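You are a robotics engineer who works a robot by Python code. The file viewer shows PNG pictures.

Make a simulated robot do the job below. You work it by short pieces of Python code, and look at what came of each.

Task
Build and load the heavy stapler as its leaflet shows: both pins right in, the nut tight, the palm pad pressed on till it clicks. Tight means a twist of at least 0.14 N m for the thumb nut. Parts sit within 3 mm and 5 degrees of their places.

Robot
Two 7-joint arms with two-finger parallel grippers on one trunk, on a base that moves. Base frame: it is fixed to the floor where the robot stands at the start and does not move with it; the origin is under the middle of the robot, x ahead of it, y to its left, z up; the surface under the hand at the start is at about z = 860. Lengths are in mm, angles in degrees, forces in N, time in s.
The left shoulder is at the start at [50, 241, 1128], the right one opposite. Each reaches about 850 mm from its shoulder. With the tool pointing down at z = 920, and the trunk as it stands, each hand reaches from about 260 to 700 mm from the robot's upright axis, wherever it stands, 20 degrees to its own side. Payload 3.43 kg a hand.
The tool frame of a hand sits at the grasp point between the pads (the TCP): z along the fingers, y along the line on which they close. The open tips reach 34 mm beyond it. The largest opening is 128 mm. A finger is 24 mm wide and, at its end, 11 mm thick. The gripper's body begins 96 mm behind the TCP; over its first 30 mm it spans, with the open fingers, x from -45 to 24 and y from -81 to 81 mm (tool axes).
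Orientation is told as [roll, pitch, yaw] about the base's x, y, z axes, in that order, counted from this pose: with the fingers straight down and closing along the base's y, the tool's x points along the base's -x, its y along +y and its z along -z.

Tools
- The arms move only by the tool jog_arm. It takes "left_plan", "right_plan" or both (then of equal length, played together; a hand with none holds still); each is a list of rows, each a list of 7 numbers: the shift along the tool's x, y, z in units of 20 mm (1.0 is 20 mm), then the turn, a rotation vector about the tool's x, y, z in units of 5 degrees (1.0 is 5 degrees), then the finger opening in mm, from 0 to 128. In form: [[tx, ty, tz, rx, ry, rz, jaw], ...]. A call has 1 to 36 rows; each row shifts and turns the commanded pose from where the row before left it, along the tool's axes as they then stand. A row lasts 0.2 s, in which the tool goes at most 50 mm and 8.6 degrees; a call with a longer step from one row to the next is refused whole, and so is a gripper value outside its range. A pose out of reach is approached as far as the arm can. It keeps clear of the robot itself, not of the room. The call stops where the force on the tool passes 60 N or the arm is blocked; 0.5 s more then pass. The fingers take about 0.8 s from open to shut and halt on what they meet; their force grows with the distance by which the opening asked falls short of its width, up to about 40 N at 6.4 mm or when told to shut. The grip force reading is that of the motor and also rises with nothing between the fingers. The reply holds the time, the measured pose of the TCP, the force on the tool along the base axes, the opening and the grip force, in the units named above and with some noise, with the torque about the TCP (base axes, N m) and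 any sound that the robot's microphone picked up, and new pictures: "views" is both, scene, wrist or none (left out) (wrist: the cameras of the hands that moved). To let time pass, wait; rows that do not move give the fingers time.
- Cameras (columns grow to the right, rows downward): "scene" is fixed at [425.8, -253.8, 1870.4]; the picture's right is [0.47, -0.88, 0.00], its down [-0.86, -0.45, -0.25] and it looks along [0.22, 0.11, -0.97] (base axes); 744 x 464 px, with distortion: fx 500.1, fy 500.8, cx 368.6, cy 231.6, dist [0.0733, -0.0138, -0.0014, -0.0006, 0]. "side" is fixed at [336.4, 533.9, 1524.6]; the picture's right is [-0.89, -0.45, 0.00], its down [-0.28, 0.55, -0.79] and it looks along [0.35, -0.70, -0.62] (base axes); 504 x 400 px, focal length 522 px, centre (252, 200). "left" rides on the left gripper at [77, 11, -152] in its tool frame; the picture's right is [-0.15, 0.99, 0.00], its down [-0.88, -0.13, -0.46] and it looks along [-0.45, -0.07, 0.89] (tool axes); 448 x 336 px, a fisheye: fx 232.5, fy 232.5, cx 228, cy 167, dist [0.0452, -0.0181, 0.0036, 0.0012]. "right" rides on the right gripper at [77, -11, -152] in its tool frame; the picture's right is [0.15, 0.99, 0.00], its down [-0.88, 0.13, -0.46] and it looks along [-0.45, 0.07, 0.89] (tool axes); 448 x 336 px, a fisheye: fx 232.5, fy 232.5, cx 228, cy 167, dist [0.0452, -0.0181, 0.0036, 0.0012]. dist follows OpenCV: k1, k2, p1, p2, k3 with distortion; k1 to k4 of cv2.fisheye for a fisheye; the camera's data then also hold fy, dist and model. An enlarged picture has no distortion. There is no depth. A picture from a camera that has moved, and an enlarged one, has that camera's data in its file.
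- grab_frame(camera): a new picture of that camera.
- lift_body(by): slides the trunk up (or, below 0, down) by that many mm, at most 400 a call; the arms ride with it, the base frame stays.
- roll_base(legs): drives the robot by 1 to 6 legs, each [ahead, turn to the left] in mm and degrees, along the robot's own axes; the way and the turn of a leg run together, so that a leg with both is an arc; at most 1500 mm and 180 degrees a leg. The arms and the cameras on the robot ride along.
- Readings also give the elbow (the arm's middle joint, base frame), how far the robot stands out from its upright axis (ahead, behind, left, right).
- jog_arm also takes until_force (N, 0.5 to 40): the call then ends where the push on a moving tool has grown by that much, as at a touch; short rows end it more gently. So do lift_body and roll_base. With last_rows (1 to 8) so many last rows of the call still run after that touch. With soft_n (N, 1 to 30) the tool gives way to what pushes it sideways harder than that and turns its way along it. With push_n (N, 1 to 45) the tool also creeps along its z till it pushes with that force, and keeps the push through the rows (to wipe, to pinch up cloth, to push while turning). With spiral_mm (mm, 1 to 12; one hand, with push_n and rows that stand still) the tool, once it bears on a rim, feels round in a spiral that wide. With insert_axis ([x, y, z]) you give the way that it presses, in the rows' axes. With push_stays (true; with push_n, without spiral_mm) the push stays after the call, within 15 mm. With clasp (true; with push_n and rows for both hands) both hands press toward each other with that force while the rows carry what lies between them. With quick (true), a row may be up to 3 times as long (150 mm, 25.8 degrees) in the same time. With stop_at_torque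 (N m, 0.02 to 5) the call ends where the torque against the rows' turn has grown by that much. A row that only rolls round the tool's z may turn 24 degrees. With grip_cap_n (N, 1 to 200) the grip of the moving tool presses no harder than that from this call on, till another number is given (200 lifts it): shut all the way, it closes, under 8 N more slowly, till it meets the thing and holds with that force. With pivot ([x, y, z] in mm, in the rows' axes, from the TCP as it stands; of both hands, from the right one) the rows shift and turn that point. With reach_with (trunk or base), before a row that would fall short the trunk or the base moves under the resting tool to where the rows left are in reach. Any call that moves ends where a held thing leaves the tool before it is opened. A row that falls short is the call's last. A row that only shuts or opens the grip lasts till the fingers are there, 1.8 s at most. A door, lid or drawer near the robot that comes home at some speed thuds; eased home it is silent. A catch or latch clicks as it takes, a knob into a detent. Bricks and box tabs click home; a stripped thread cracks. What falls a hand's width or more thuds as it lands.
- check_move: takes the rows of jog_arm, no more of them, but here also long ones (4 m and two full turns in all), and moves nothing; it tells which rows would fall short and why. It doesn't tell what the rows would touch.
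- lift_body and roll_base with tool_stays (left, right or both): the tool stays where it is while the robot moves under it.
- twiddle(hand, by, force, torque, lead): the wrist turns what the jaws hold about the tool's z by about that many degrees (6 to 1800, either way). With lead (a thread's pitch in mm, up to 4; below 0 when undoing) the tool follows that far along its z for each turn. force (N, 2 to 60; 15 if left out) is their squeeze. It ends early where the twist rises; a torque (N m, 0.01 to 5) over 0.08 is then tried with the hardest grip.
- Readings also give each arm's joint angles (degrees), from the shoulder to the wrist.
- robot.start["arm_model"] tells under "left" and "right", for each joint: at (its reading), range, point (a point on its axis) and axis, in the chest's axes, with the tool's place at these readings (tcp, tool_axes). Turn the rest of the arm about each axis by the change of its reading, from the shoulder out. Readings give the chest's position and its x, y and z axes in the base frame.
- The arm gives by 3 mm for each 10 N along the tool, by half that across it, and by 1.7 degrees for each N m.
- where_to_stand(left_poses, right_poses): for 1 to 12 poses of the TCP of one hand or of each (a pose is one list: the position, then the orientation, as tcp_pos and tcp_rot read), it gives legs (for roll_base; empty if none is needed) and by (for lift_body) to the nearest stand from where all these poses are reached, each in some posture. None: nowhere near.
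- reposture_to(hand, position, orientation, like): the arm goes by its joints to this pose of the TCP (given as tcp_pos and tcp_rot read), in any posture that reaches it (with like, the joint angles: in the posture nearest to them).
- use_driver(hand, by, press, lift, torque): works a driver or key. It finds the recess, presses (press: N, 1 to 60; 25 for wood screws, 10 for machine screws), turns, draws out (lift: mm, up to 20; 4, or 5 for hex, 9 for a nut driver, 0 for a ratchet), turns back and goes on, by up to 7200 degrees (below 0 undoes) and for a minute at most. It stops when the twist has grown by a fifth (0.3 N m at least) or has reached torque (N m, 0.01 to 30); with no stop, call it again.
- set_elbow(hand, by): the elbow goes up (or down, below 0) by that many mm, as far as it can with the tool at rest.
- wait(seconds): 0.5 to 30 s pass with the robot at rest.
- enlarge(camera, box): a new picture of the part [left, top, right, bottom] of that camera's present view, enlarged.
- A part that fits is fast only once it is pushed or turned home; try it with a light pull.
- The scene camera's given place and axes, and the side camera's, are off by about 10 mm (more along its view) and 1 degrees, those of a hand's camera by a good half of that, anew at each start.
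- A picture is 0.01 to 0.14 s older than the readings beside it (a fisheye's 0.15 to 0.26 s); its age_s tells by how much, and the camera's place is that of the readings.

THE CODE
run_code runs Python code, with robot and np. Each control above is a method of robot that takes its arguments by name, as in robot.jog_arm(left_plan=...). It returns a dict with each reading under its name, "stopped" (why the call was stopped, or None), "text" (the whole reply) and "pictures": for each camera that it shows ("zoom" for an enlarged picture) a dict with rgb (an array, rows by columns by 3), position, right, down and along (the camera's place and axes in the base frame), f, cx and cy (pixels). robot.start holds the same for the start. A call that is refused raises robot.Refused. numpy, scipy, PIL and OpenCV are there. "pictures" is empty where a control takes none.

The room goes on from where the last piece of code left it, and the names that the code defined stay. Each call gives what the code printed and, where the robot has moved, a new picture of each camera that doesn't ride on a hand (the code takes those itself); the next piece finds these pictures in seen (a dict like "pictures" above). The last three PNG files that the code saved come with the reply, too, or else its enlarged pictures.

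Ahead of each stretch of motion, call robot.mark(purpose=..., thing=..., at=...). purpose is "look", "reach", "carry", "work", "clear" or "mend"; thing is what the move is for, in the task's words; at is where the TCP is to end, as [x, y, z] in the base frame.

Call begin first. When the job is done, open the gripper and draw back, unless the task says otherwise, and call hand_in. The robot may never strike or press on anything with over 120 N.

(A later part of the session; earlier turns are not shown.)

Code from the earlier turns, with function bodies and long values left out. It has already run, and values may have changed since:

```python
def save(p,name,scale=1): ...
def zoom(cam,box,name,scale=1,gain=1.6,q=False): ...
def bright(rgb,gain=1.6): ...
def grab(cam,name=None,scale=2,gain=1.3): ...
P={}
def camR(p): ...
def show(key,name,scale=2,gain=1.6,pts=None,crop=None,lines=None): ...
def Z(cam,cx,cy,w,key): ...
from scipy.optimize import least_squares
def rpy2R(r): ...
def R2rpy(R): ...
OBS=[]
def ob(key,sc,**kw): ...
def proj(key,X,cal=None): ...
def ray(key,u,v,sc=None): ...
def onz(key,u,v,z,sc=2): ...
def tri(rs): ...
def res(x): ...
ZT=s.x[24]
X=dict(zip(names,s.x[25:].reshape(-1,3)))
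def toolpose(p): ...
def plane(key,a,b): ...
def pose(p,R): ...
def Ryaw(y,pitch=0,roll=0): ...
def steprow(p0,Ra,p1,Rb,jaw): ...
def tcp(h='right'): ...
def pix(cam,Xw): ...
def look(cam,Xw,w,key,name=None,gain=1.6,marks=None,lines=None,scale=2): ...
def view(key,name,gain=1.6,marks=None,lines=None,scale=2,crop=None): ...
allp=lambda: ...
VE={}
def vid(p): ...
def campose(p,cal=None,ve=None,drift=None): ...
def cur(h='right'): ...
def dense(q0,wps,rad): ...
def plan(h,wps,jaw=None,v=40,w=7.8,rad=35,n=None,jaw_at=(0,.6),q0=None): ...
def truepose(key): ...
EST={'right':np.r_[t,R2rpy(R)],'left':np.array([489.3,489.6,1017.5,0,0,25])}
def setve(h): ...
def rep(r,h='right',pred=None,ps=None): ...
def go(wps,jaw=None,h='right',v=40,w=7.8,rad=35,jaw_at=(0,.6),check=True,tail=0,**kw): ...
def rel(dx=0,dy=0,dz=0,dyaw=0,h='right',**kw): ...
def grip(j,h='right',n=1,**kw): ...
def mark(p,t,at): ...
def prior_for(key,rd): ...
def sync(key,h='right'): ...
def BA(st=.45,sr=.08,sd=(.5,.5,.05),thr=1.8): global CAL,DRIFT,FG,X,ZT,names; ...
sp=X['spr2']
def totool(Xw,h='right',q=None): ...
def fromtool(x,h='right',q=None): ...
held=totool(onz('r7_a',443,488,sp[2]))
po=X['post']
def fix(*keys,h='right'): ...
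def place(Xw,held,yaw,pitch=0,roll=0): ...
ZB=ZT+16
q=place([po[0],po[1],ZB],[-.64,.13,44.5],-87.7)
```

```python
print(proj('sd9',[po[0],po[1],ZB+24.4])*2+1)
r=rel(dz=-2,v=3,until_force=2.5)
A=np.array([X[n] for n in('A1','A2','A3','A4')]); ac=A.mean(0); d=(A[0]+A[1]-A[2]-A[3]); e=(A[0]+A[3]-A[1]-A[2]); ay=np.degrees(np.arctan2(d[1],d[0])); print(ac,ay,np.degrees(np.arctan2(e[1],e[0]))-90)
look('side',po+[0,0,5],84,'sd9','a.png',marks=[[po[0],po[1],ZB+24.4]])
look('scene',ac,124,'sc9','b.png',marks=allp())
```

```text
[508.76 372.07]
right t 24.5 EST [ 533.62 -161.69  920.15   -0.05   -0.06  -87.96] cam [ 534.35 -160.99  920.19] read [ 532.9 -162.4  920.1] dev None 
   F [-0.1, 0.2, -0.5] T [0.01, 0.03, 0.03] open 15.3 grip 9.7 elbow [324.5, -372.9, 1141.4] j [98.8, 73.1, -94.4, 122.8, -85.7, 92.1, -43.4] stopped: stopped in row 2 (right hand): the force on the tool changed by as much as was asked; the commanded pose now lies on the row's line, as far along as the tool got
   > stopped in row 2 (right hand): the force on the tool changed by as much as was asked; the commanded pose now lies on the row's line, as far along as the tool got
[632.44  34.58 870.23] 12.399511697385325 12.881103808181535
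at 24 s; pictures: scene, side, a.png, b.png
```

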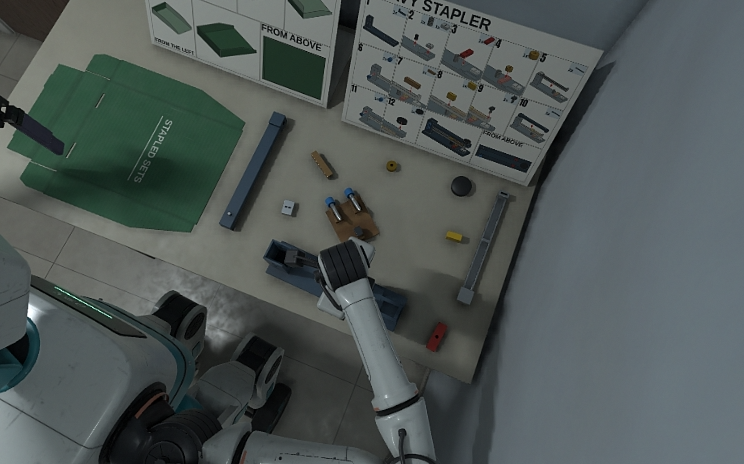

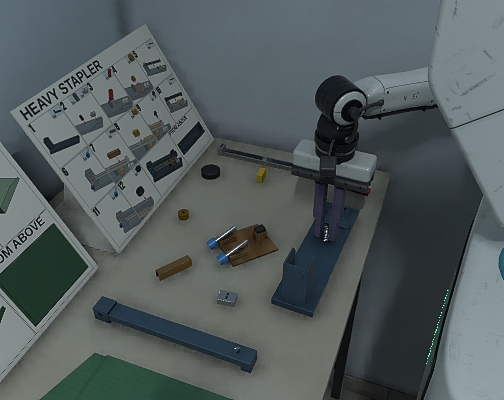

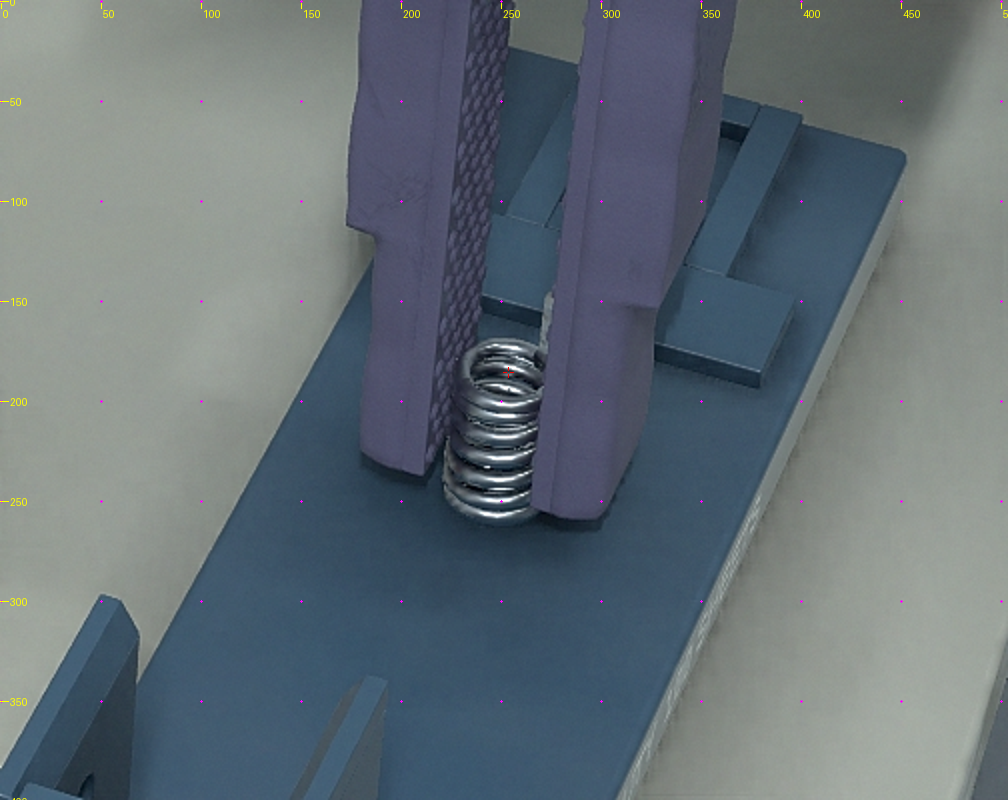

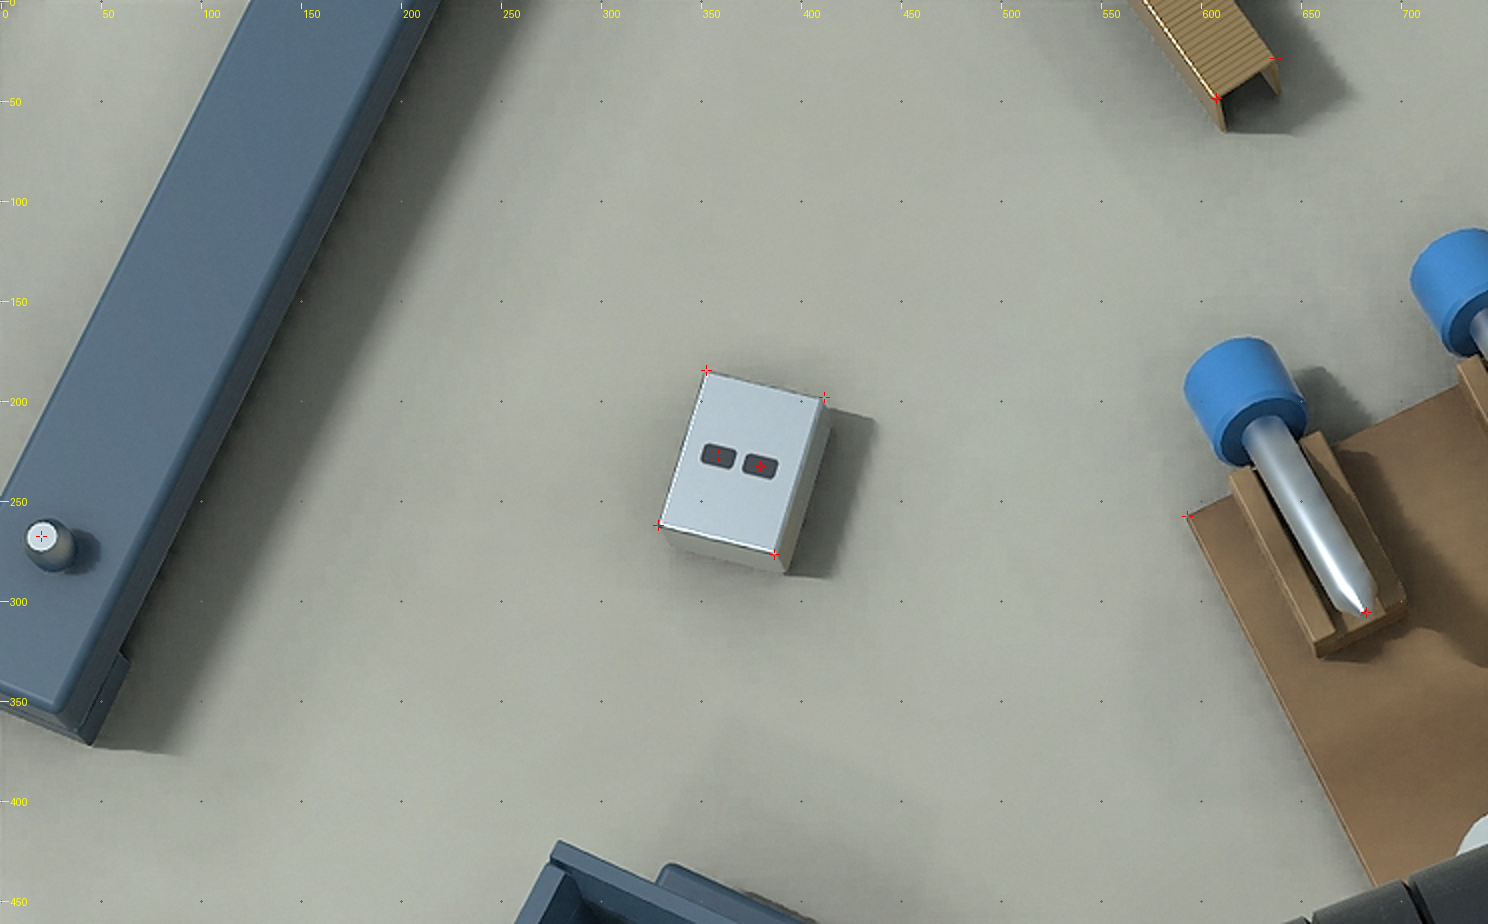

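```python
mark('clear','spring',[535,-162,965]); grip(36)
mark('reach','anvil',[ac[0],ac[1],898])
go([[534,-161.7,975,0,0,-87.7],[612,-60,985,0,0,-25],[ac[0],ac[1],965,0,0,12.6],[ac[0],ac[1],922,0,0,12.6]],rad=35,tail=2)
look('right',ac,100,'r10_a','a.png',marks=allp())
look('side',po+[0,-20,5],84,'sd10','b.png',marks=allp())
look('right',[530,-15,900],110,'r10_b','c.png',marks=allp())
```

```text
right t 25.2 EST [ 533.63 -161.66  920.15   -0.05   -0.06  -87.95] cam [ 534.35 -160.89  920.2 ] read [ 532.9 -162.4  920.1] dev [ 0.    0.05  0.   -0.   -0.    0.  ] 
   F [-0.1, -0.6, -0.3] T [0.02, 0.01, 0.0] open 36.0 grip 0.0 elbow [324.5, -372.9, 1141.4] j [98.8, 73.1, -94.4, 122.8, -85.7, 92.1, -43.4] stopped: None
right t 29.1 EST [632.62  35.25 922.86   0.09   0.03  12.89] cam [632.28  36.45 923.72] read [633.   34.2 922.2] dev [0.2  0.74 0.96 0.1  0.03 0.32] 
   F [-0.5, -0.3, -0.3] T [-0.02, 0.01, 0.0] open 36.0 grip 0.0 elbow [490.3, -227.8, 1148.3] j [93.8, 31.3, -89.6, 97.7, -86.3, 91.8, -127.4] stopped: None
at 29 s; pictures: scene, side, a.png, b.png, c.png
```

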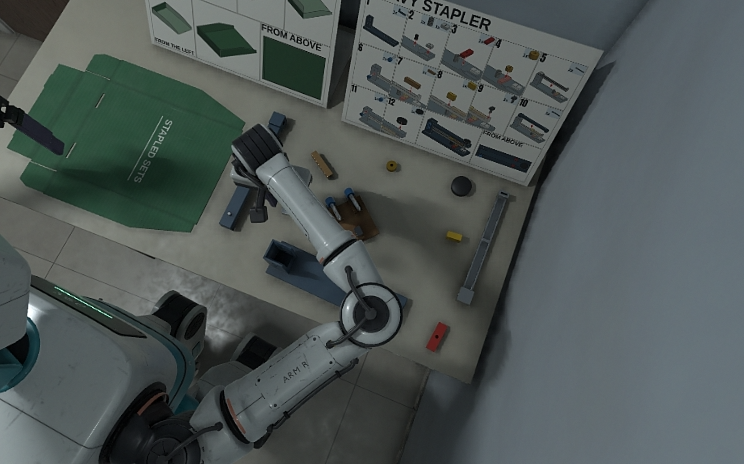

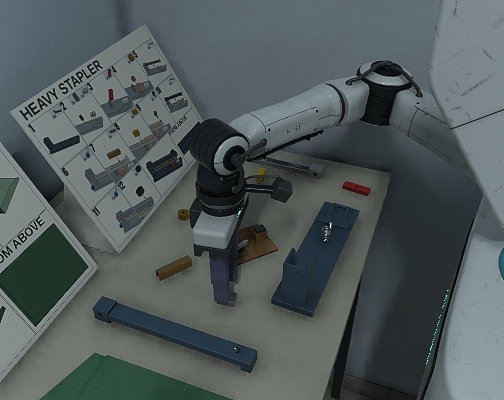

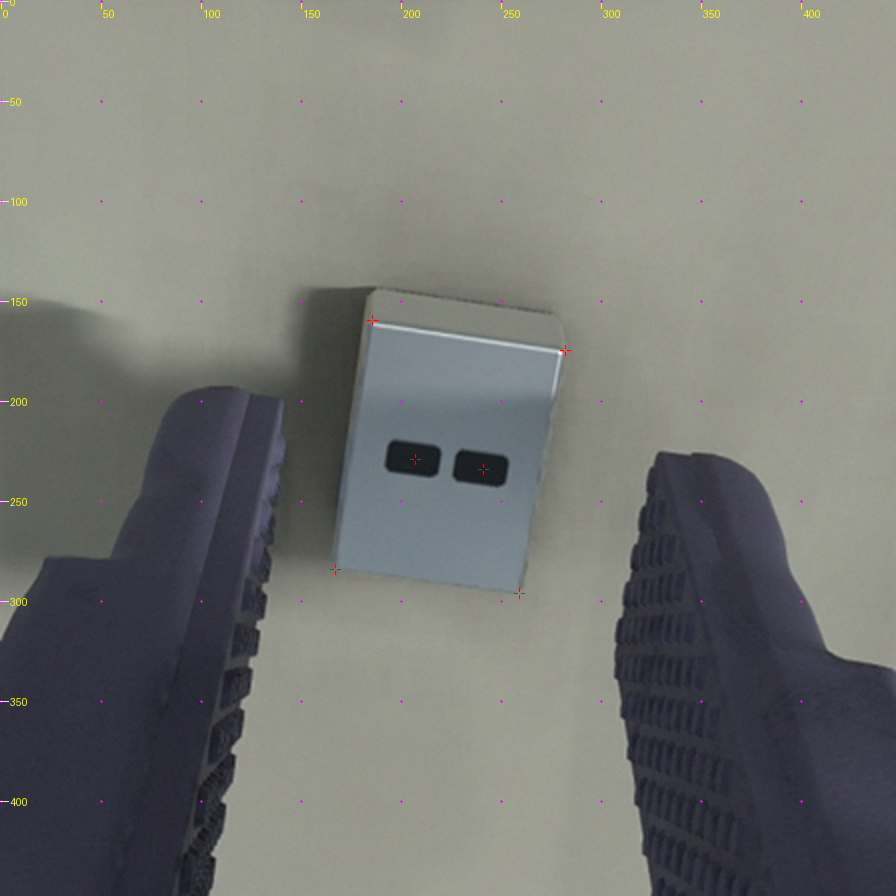

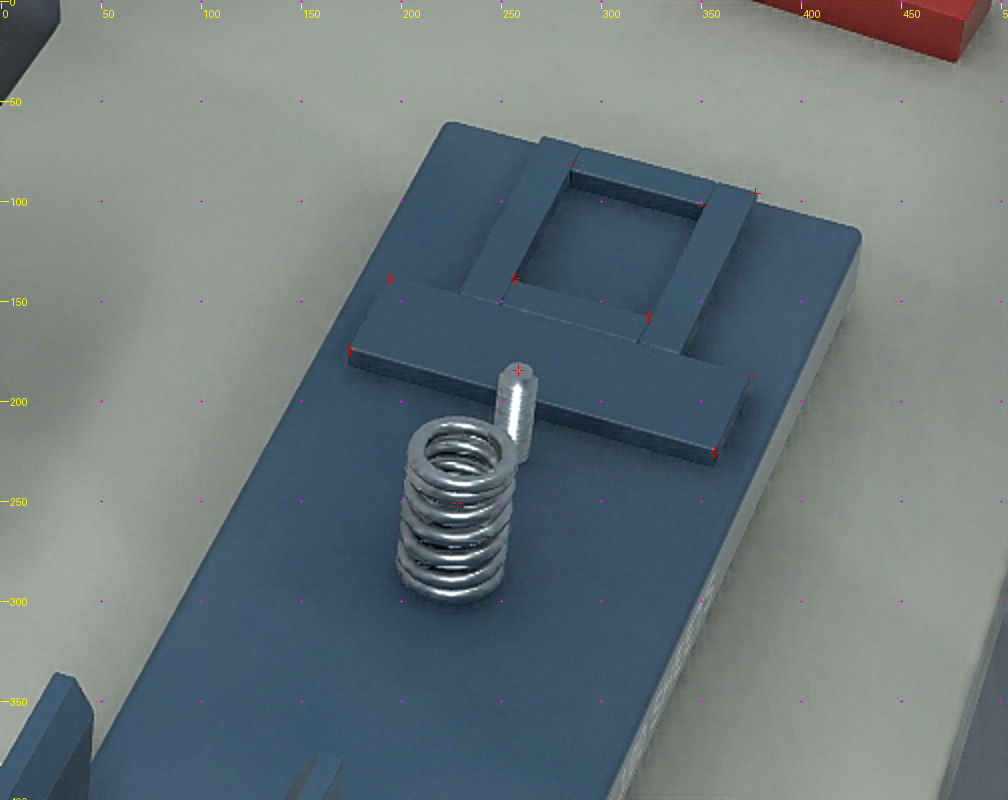

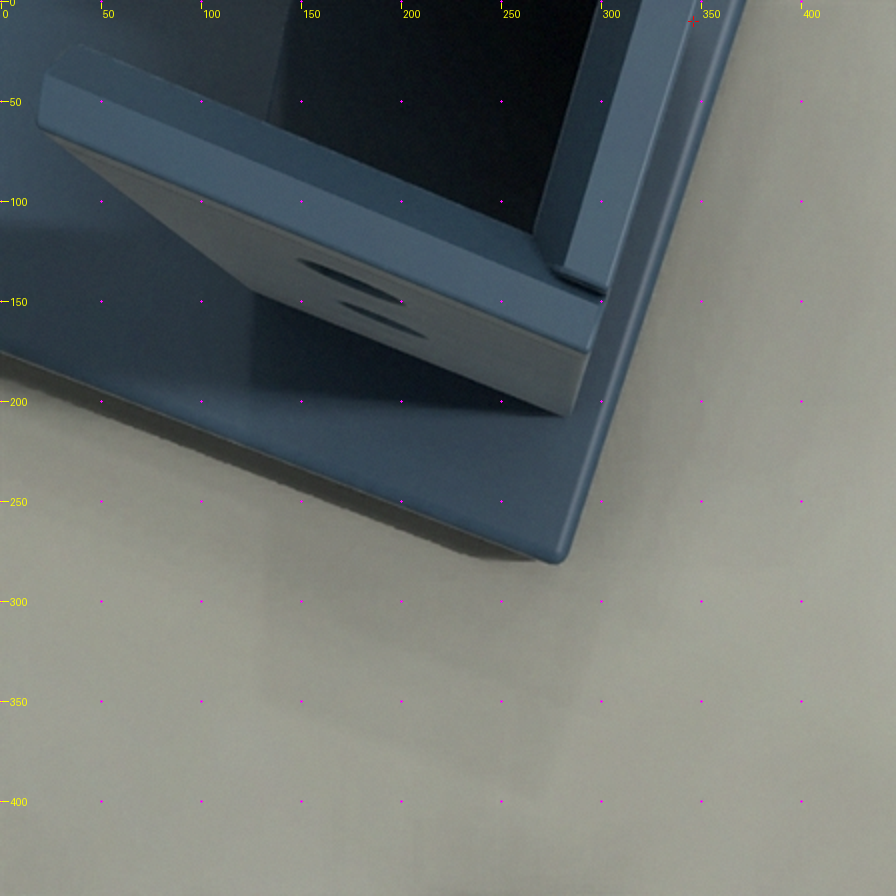

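```python
ob('sd10',2,K2=(571,171),K1=(515,280),K3=(705,206),K4=(649,317),stud=(519,371)); ob('r10_a',2,M1=(481,468),M2=(413,458)); ob('r10_b',2,HU2=(352,280),HL2=(384,320))
BA(); sync('r10_a')
ac=(X['M1']+X['M2'])/2
for n in ['K1','K2','K3','K4','L1','L2','L3','L4','post','stud','HL','HU','HL2','HU2','TB','M1','M2']: print(n,X[n])
go([ac[0],ac[1],ZT+39.2,0,0,12.6],v=15)
grip(14,n=2,grip_cap_n=20)
look('right',ac,90,'r11_a','a.png',marks=allp())
look('side',ac,84,'sd11','b.png',marks=allp())
```

```text
{'scene': array([5.02, 0.24, 8.3 , 0.46, 0.15, 0.99]), 'side': array([ 0.24, -1.54,  2.74, -0.17,  0.1 ,  0.34]), 'left': array([-0.84, -0.64, -1.  ,  0.25,  0.1 ,  0.04]), 'right': array([-0.46, -0.95, -2.73, -0.49, -0.26, -0.11])} [859.14  11.77   0.65  33.75] drift [-0.04 -0.19  0.01] rms 0.41836881459046377 cost 106.79561329849359
   l0_fa [ 0.02  0.46  0.1  -0.01 -0.02  0.07] [-0.23 -0.1   0.23]
   l1_a [-0.4   0.08  0.24  0.01  0.09 -0.04] [ 0.56  0.11 -1.05]
   r5_a [-0.42 -0.69  0.36 -0.01  0.03 -0.09] [-0.13 -0.13 -0.58]
   r0_fa [-0.16  0.24 -0.31  0.05 -0.05  0.04] [ 0.25  0.25 -0.05]
   r2_a [ 0.28 -1.22  0.75 -0.08  0.15  0.03] [ 0.39 -0.28 -0.7 ]
   r3_a [ 0.22 -0.03  0.02 -0.   -0.   -0.  ] [-0.2   0.06  0.3 ]
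   r8_a [ 0.32  0.34 -0.05  0.01 -0.02  0.03] [ 0.49 -0.48  0.08]
   r10_a [ 0.02  0.02 -0.08 -0.01  0.   -0.  ] [ 0.36 -1.12 -0.76]
   r1_a [ 0.18 -1.75 -0.29  0.03  0.03 -0.06] [-0.64  0.04 -0.1 ]
   ('r3_a', 'r3_a', 1) [-2.42 -0.38]
   ('r3_a', 'r3_a', 1) [1.93 0.36]
EST [632.66  35.34 922.88   0.1    0.04  12.92]
K1 [ 548.01 -228.95  878.68]
K2 [ 549.17 -259.63  878.79]
K3 [ 526.79 -260.61  878.27]
K4 [ 525.74 -229.65  878.34]
L1 [ 565.6 -201.3  878.2]
L2 [ 566.23 -220.89  878.1 ]
L3 [ 506.81 -222.91  878.66]
L4 [ 506.14 -203.57  877.94]
post [ 534.58 -162.86  888.75]
stud [ 535.61 -192.56  892.  ]
HL [509.11 -16.25 911.46]
HU [509.06 -16.25 937.32]
HL2 [548.97 -15.22 908.68]
HU2 [548.67 -15.52 933.13]
TB [508.47   3.47 875.47]
M1 [631.36  38.16 871.28]
M2 [632.98  30.77 871.24]
right t 30.4 EST [631.94  34.51 897.61   0.07   0.03  12.47] cam [631.5  34.6 896.4] read [631.9  34.5 897.3] dev [-0.47  0.09 -1.49  0.11  0.04 -0.21] 
   F [-0.6, -0.4, -0.7] T [0.02, 0.01, 0.0] open 36.0 grip 0.0 elbow [486.5, -230.0, 1135.1] j [91.3, 31.5, -91.0, 98.1, -88.7, 89.5, -126.8] stopped: None
right t 31.7 EST [631.75  34.55 897.17   0.09   0.04  12.43] cam [631.34  34.7  896.28] read [631.8  34.5 897.2] dev [-0.37  0.09 -0.87  0.04  0.03 -0.07] 
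   F [-0.2, 0.4, -0.1] T [0.02, 0.0, -0.01] open 21.4 grip 18.1 elbow [486.5, -230.0, 1135.1] j [91.3, 31.5, -91.0, 98.1, -88.7, 89.5, -126.8] stopped: None
at 32 s; pictures: scene, side, a.png, b.png
```

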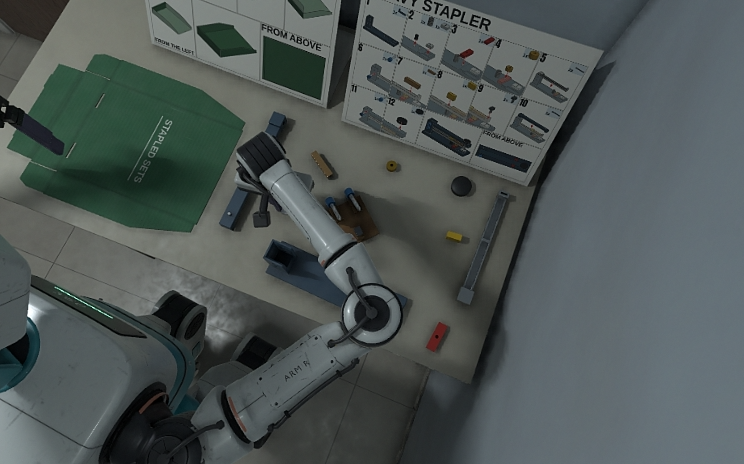

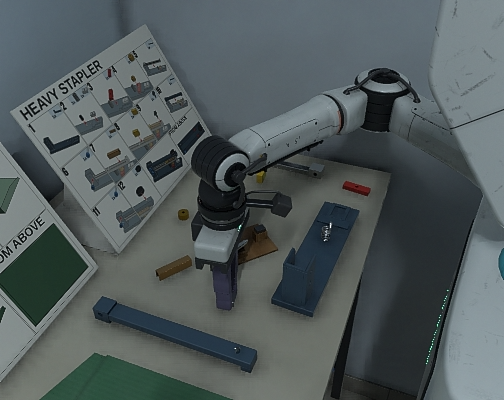

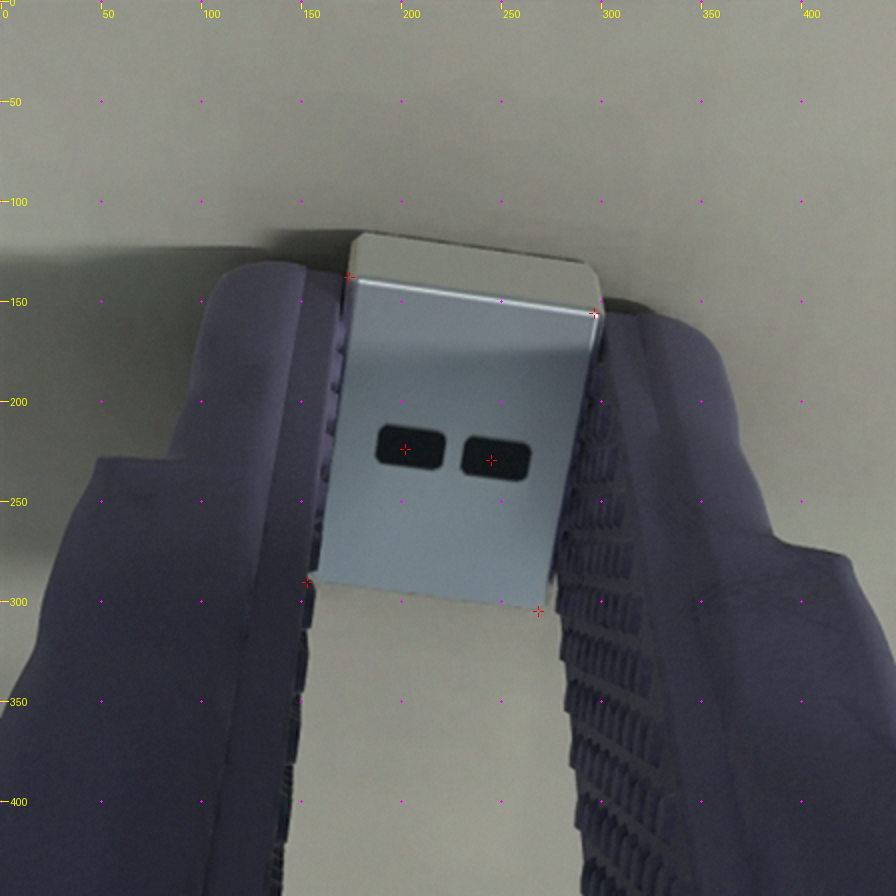

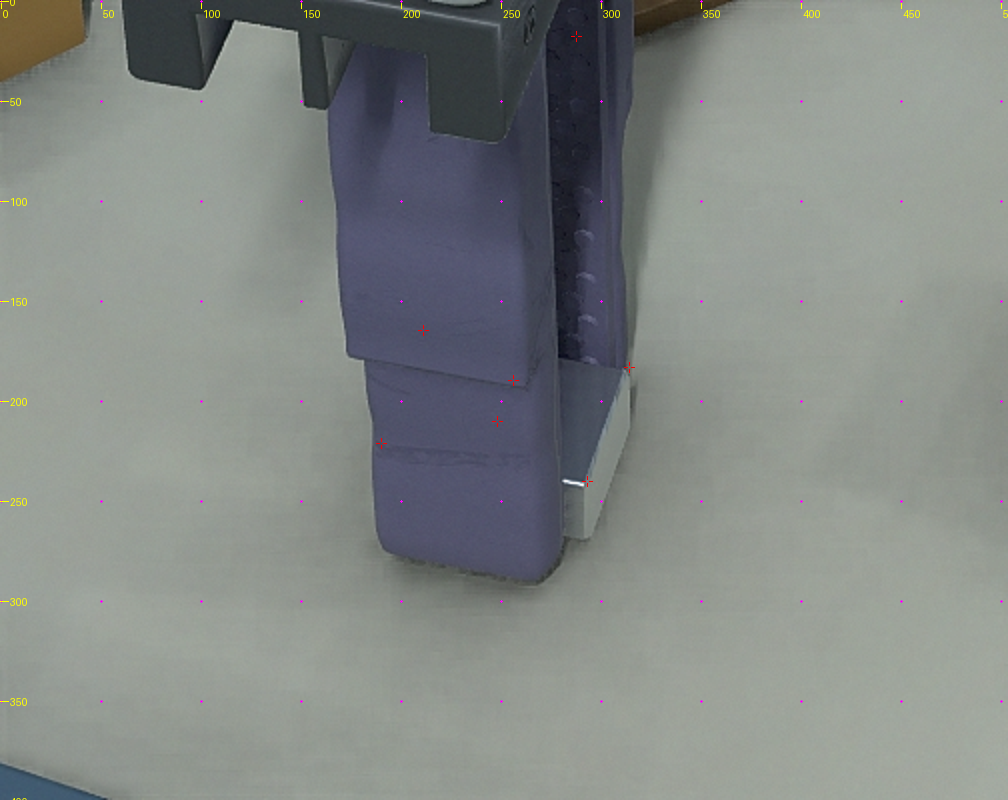

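```python
zt_=X['M1'][2]; held=totool((onz('r11_a',496,459,zt_)+onz('r11_a',411,447,zt_))/2); held[2]=EST['right'][2]-.3-ZT; print(held)
BY=2.1; pk=np.mean([X[n] for n in('K1','K2','K3','K4')],0); ZB=875.4
q=place([pk[0],pk[1],ZB],held,BY-90); print(q)
mark('carry','anvil',q)
go([[631.8,34.5,975,0,0,12.4],[612,-70,985,0,0,-25],q+[0,0,60,0,0,0],q+[0,0,14,0,0,0]],rad=40,tail=2)
look('right',pk+[0,25,0],110,'r12_a','a.png',marks=allp())
look('side',pk+[0,0,5],84,'sd12','b.png',marks=allp())
```

```text
[-0.15  0.2  37.73]
[ 537.22 -244.57  913.13    0.      0.    -87.9 ]
right t 35.6 EST [ 538.28 -244.59  926.73    0.03   -0.1   -87.78] cam [ 538.8  -243.79  927.36] read [ 538.  -245.4  926. ] dev [ 1.18 -0.03 -0.45  0.03 -0.11  0.13] 
   F [0.6, 0.8, 0.0] T [0.02, -0.01, -0.03] open 21.4 grip 18.2 elbow [272.2, -386.5, 1135.2] j [95.3, 82.2, -89.3, 115.2, -86.9, 95.2, -60.2] stopped: None
at 36 s; pictures: scene, side, a.png, b.png
```

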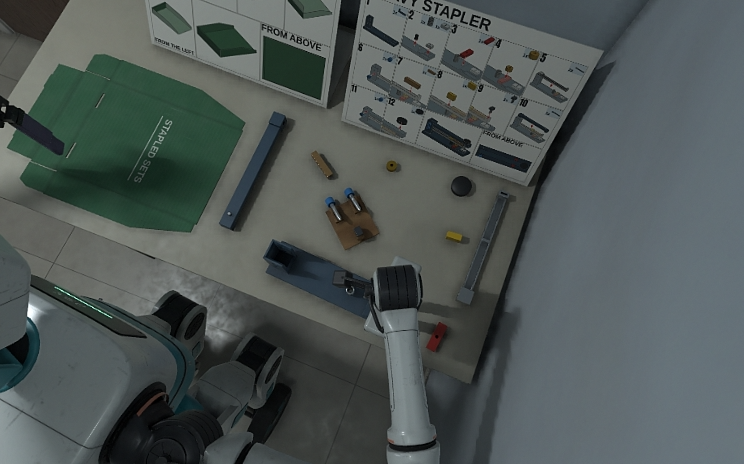

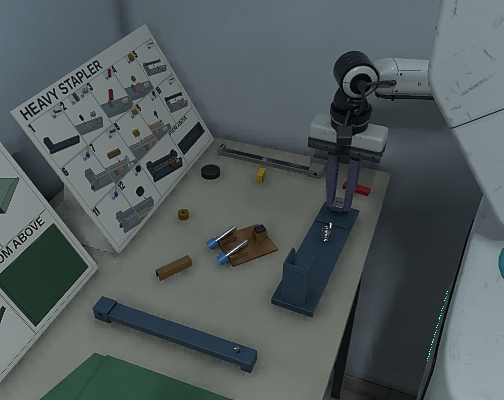

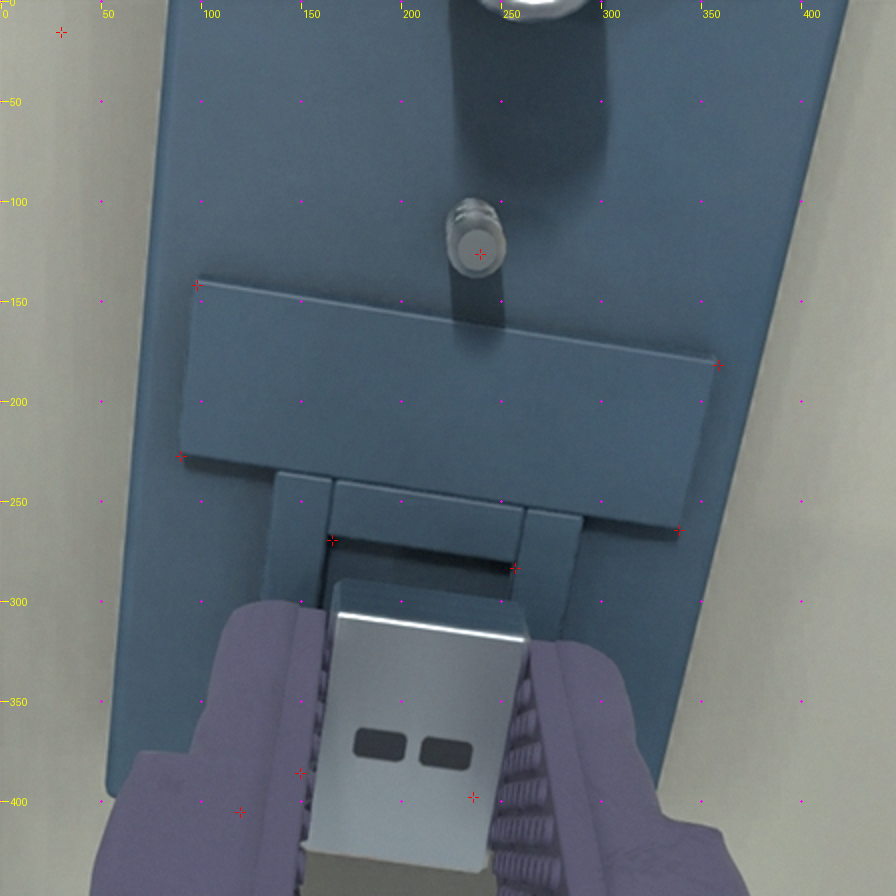

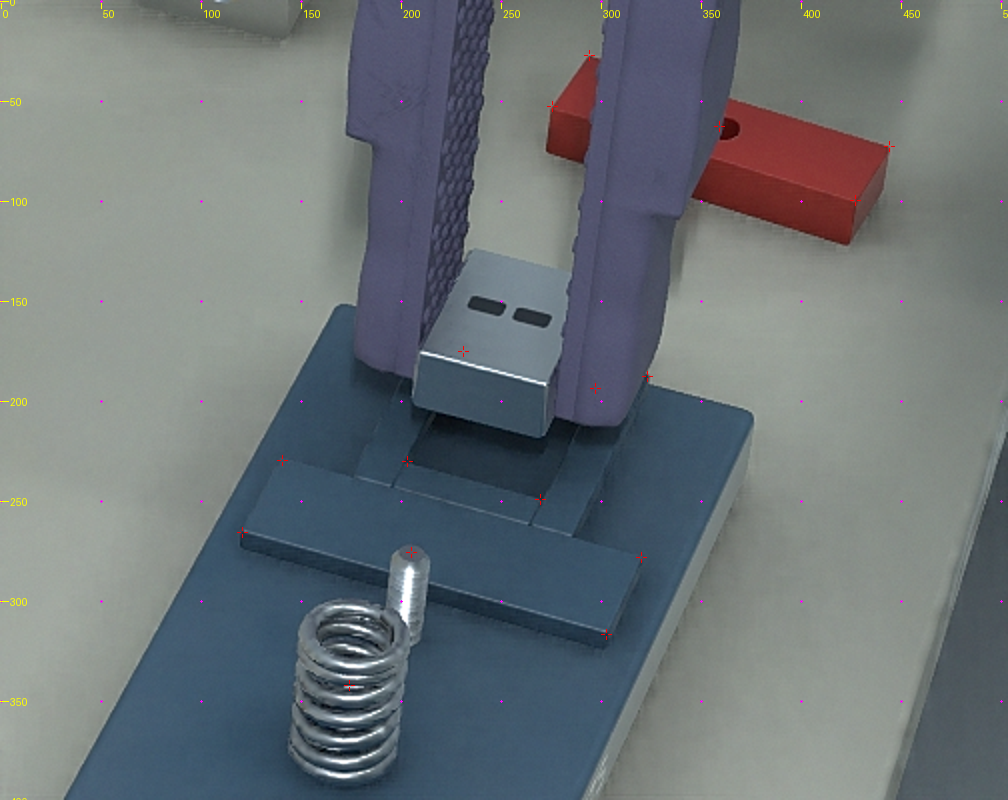

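```python
ob('r12_a',2,stud=(477,249),L4=(197,280),L1=(717,361),L3=(180,454),L2=(678,527),K4=(328,536),K1=(516,564)); fix('r12_a')
m=(tri([ray('r12_a',446,753,2),ray('sd12',487,307,2)])+tri([ray('r12_a',380,745,2),ray('sd12',532,318,2)]))/2; print(m,totool(m),pk)
held[:2]=(held[:2]+totool(m)[:2])/2
q=place([pk[0],pk[1],ZB],held,BY-90); print(q)
r=go([q+[0,0,7,0,0,0],q+[0,0,-2,0,0,0]],v=4,rad=2,until_force=4)
look('right',pk+[0,10,0],90,'r13_a','a.png',marks=allp())
look('side',pk+[0,0,5],84,'sd13','b.png',marks=allp())
```

```text
fix [ 0.29 -0.43  0.07 -0.    0.   -0.01] res 1.1110241069792437
EST [ 538.57 -245.02  926.8     0.03   -0.1   -87.79]
[ 538.65 -245.13  901.  ] [-0.07  0.07 25.8 ] [ 537.43 -244.71  878.52]
[ 537.29 -244.61  913.13    0.      0.    -87.9 ]
right t 37.3 EST [ 537.5  -243.55  916.39   -0.04   -0.09  -87.73] cam [ 537.79 -243.    916.78] read [ 537.2 -244.1  916. ] dev None 
   F [-0.4, 0.0, -0.6] T [0.04, -0.03, -0.03] open 21.4 grip 17.5 elbow [271.8, -385.8, 1133.8] j [93.9, 82.5, -89.8, 115.7, -87.9, 93.5, -60.1] stopped: stopped in row 6 (right hand): the force on the tool changed by as much as was asked; the commanded pose now lies on the row's line, as far along as the tool got
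   > stopped in row 6 (right hand): the force on the tool changed by as much as was asked; the commanded pose now lies on the row's line, as far along as the tool got
at 37 s; pictures: scene, side, a.png, b.png
```

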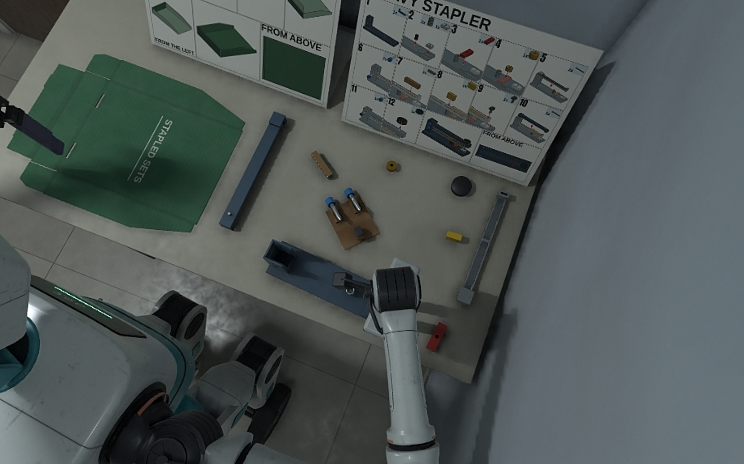

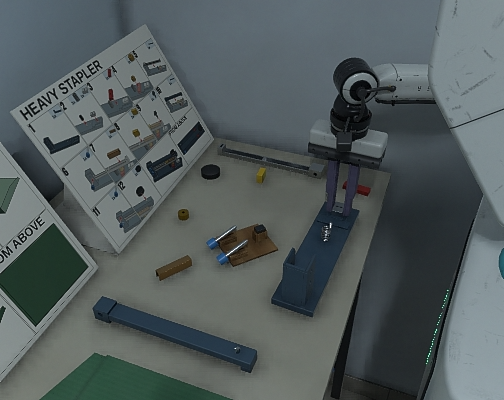

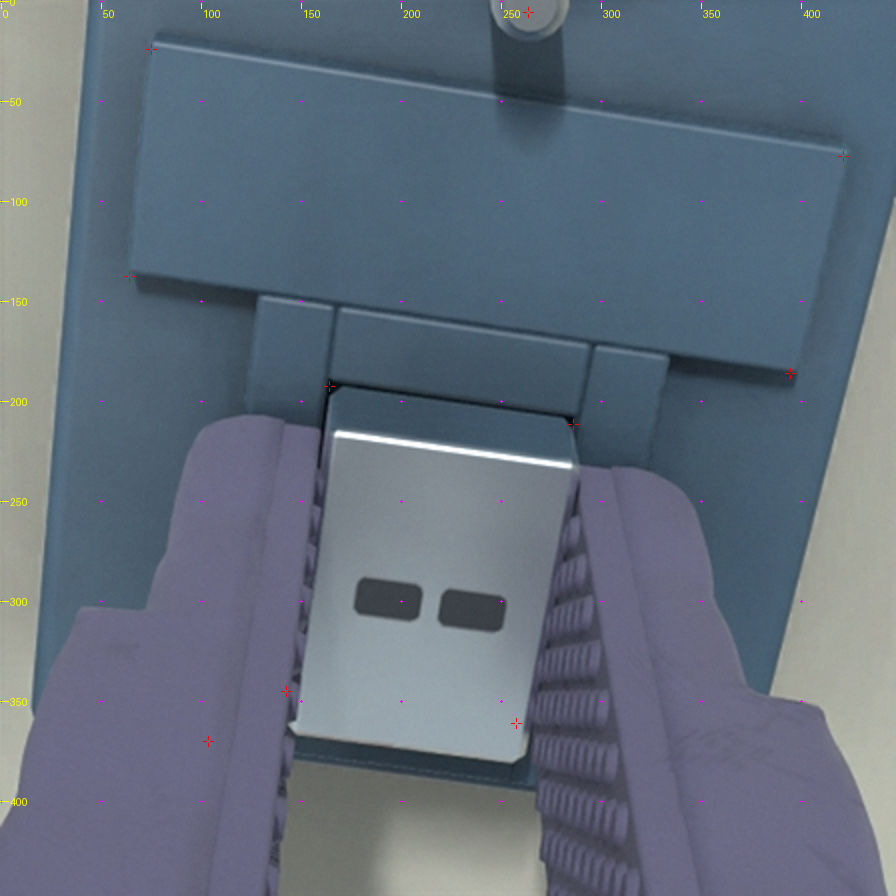

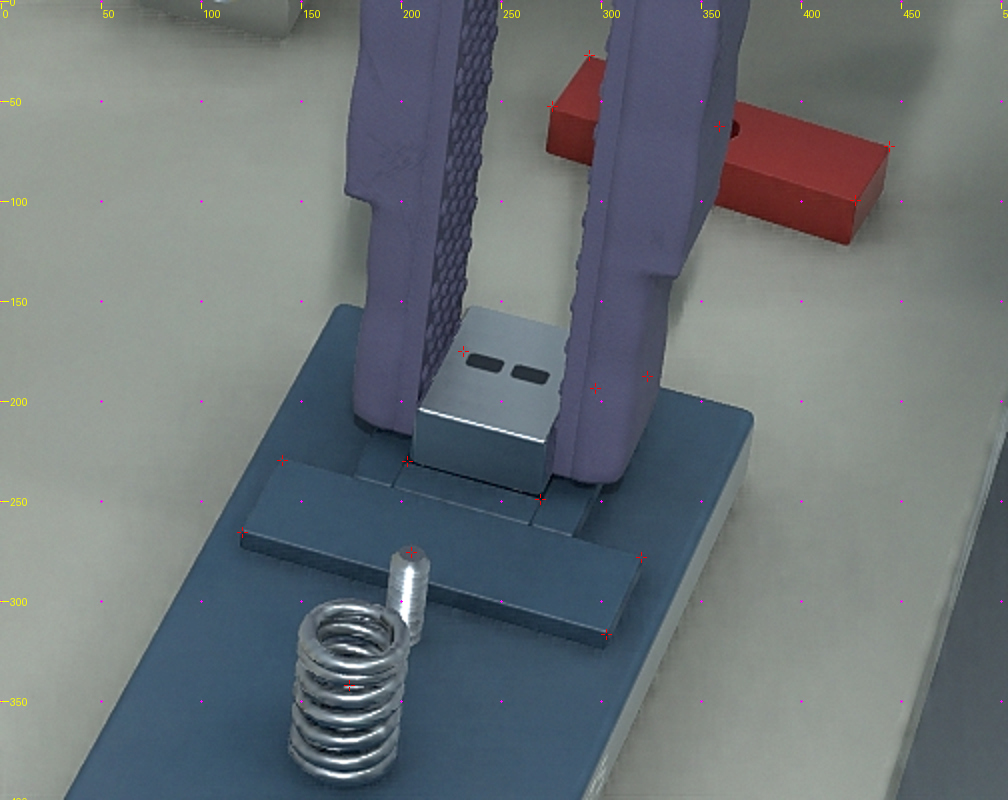

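```python
ob('r13_a',2,L4=(153,41),L1=(848,150),L3=(130,272),L2=(796,370),K4=(329,382),K1=(576,420)); fix('r13_a')
m1,m2=tri([ray('r13_a',472,610,2),ray('sd13',485,364,2)]),tri([ray('r13_a',388,599,2),ray('sd13',530,375,2)]); m=(m1+m2)/2; print(m,totool(m),pk,np.degrees(np.arctan2(*(m1-m2)[1::-1])))
for u,v in [(333,430),(577,464),(526,765),(296,733)]: print(onz('r13_a',u,v,m[2]-.3))
```

```text
fix [-0.07 -0.61 -0.42 -0.01  0.01  0.03] res 1.2533991174302628
EST [ 537.43 -244.16  915.97   -0.05   -0.1   -87.7 ]
[ 537.53 -244.19  890.35] [ 0.01  0.12 25.62] [ 537.43 -244.71  878.52] 1.9074311821279908
[ 526.41 -229.93  890.05]
[ 547.45 -229.05  890.05]
[ 549.23 -258.48  890.05]
[ 527.97 -259.17  890.05]
at 37 s; pictures: none, as the robot has not moved
```

```python
E=EST['right'].copy()
r=go([E+[-.15,-.7,-.2,0,0,-.1],E+[-.15,-.8,-5,0,0,-.1]],v=1.5,rad=.3,until_force=5)
look('right',pk+[0,10,0],90,'r14_a','a.png',marks=allp())
look('side',pk+[0,0,5],84,'sd14','b.png',marks=allp())
```

```text
right t 39.0 EST [ 536.5  -244.67  914.31    0.08   -0.1   -88.24] cam [ 536.5  -244.05  914.33] read [ 536.5 -245.3  914.3] dev None 
   F [0.8, -0.7, 0.3] T [0.03, 0.0, 0.0] open 21.4 grip 17.9 elbow [273.4, -388.7, 1130.8] j [93.5, 82.7, -89.8, 115.7, -88.1, 93.2, -59.7] stopped: stopped in row 6 (right hand): the force on the tool changed by as much as was asked; the commanded pose now lies on the row's line, as far along as the tool got
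   > stopped in row 6 (right hand): the force on the tool changed by as much as was asked; the commanded pose now lies on the row's line, as far along as the tool got
at 39 s; pictures: scene, side, a.png, b.png
```

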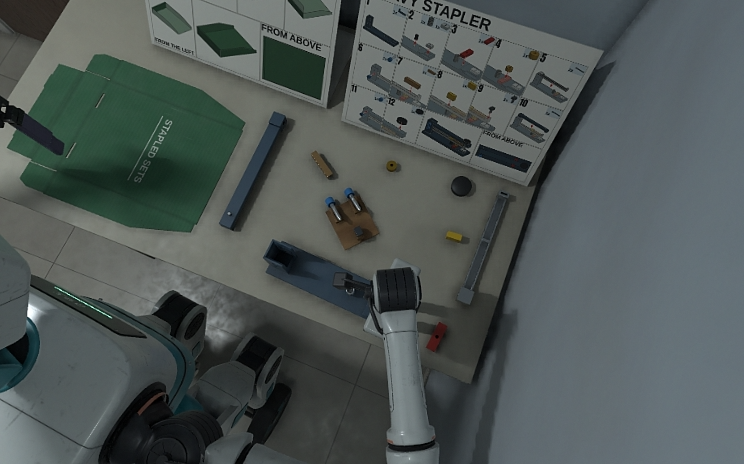

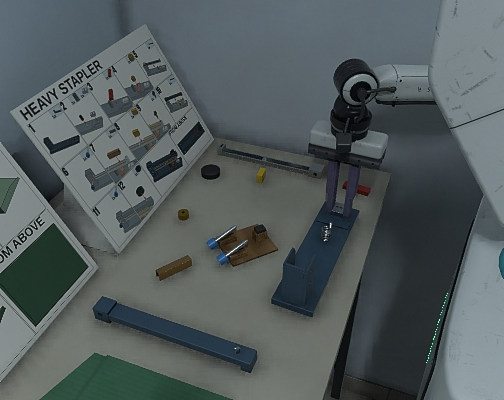

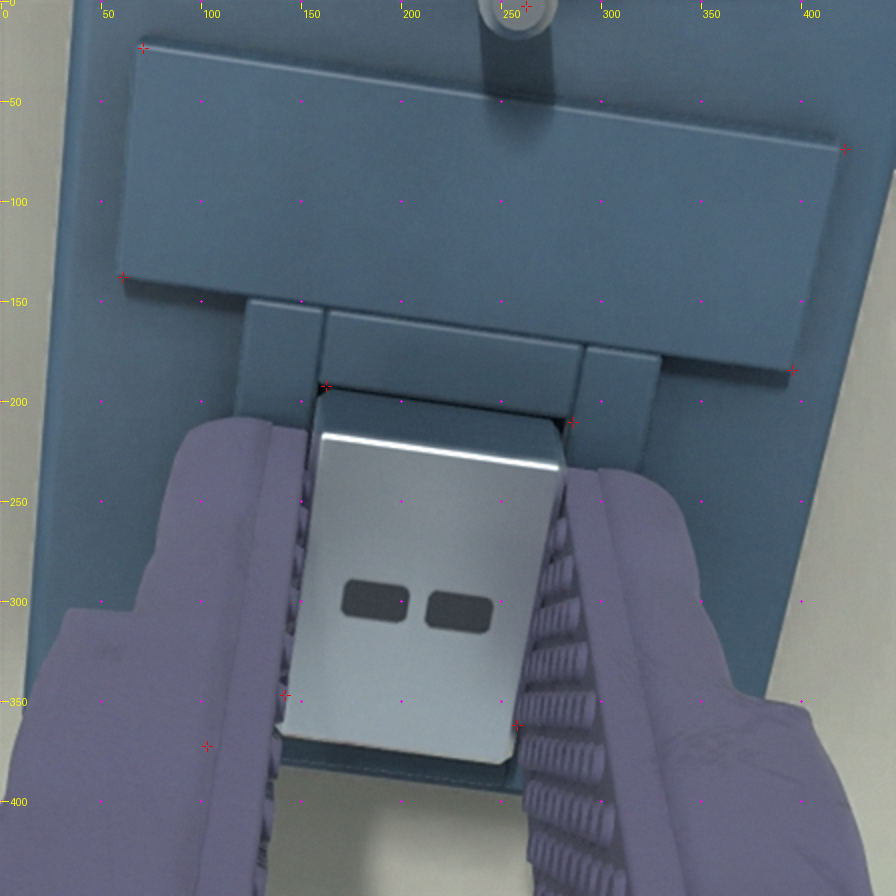

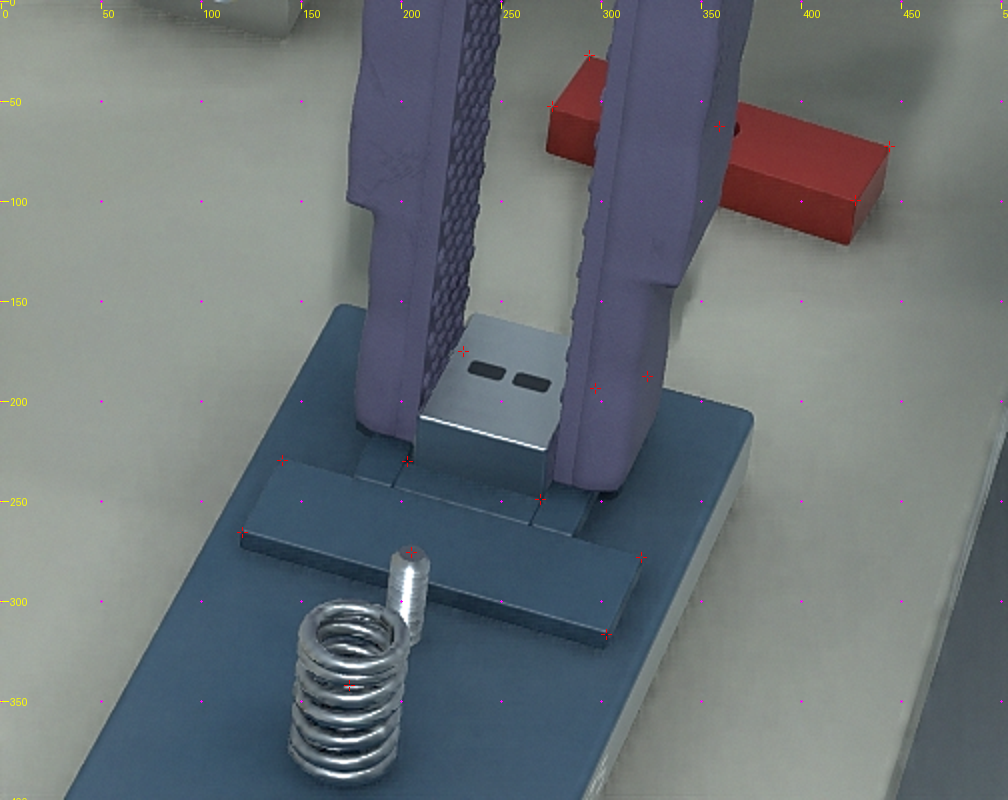

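```python
mark('clear','anvil',[537,-244,945]); grip(40)
Rr=np.array([X[n] for n in('R1','R2','R3','R4')]); rc=X['RH']; d=Rr[0]+Rr[1]-Rr[2]-Rr[3]; ry=np.degrees(np.arctan2(d[1],d[0])); print(Rr.mean(0),rc,ry)
mark('reach','red stop',[rc[0],rc[1],898])
go([[536.5,-244.7,950,0,0,-88.2],[rc[0],rc[1],950,0,0,ry-90],[rc[0],rc[1],916,0,0,ry-90]],72,v=30,rad=22,tail=2,jaw_at=(.15,))
look('right',rc,130,'r15_a','a.png',marks=allp())
look('right',pk,90,'r15_b','b.png',marks=allp())
look('side',pk+[0,0,5],84,'sd15','c.png',marks=allp())
```

```text
right t 39.7 EST [ 536.5  -244.7   914.31    0.08   -0.1   -88.24] cam [ 536.5  -244.15  914.33] read [ 536.5 -245.3  914.3] dev [ 0.   -0.05  0.    0.    0.   -0.  ] 
   F [-0.3, 0.4, -0.1] T [-0.02, 0.0, 0.0] open 40.1 grip 0.1 elbow [273.4, -388.7, 1130.8] j [93.5, 82.7, -89.8, 115.7, -88.1, 93.2, -59.7] stopped: None
[ 533.03 -351.35  868.77] [ 533.15 -351.34  868.67] -2.983533946084893
right t 41.8 EST [ 533.43 -352.55  915.79   -0.24   -0.08  -92.59] cam [ 534.23 -352.37  915.92] read [ 532.7 -353.   915.6] dev [ 0.32 -1.35 -0.24 -0.26 -0.08  0.43] 
   F [0.4, -0.1, -0.2] T [0.0, 0.0, -0.01] open 72.3 grip 0.1 elbow [236.5, -391.4, 1130.6] j [91.0, 89.3, -86.9, 101.4, -89.2, 94.3, -76.2] stopped: None
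at 42 s; pictures: scene, side, a.png, b.png, c.png
```

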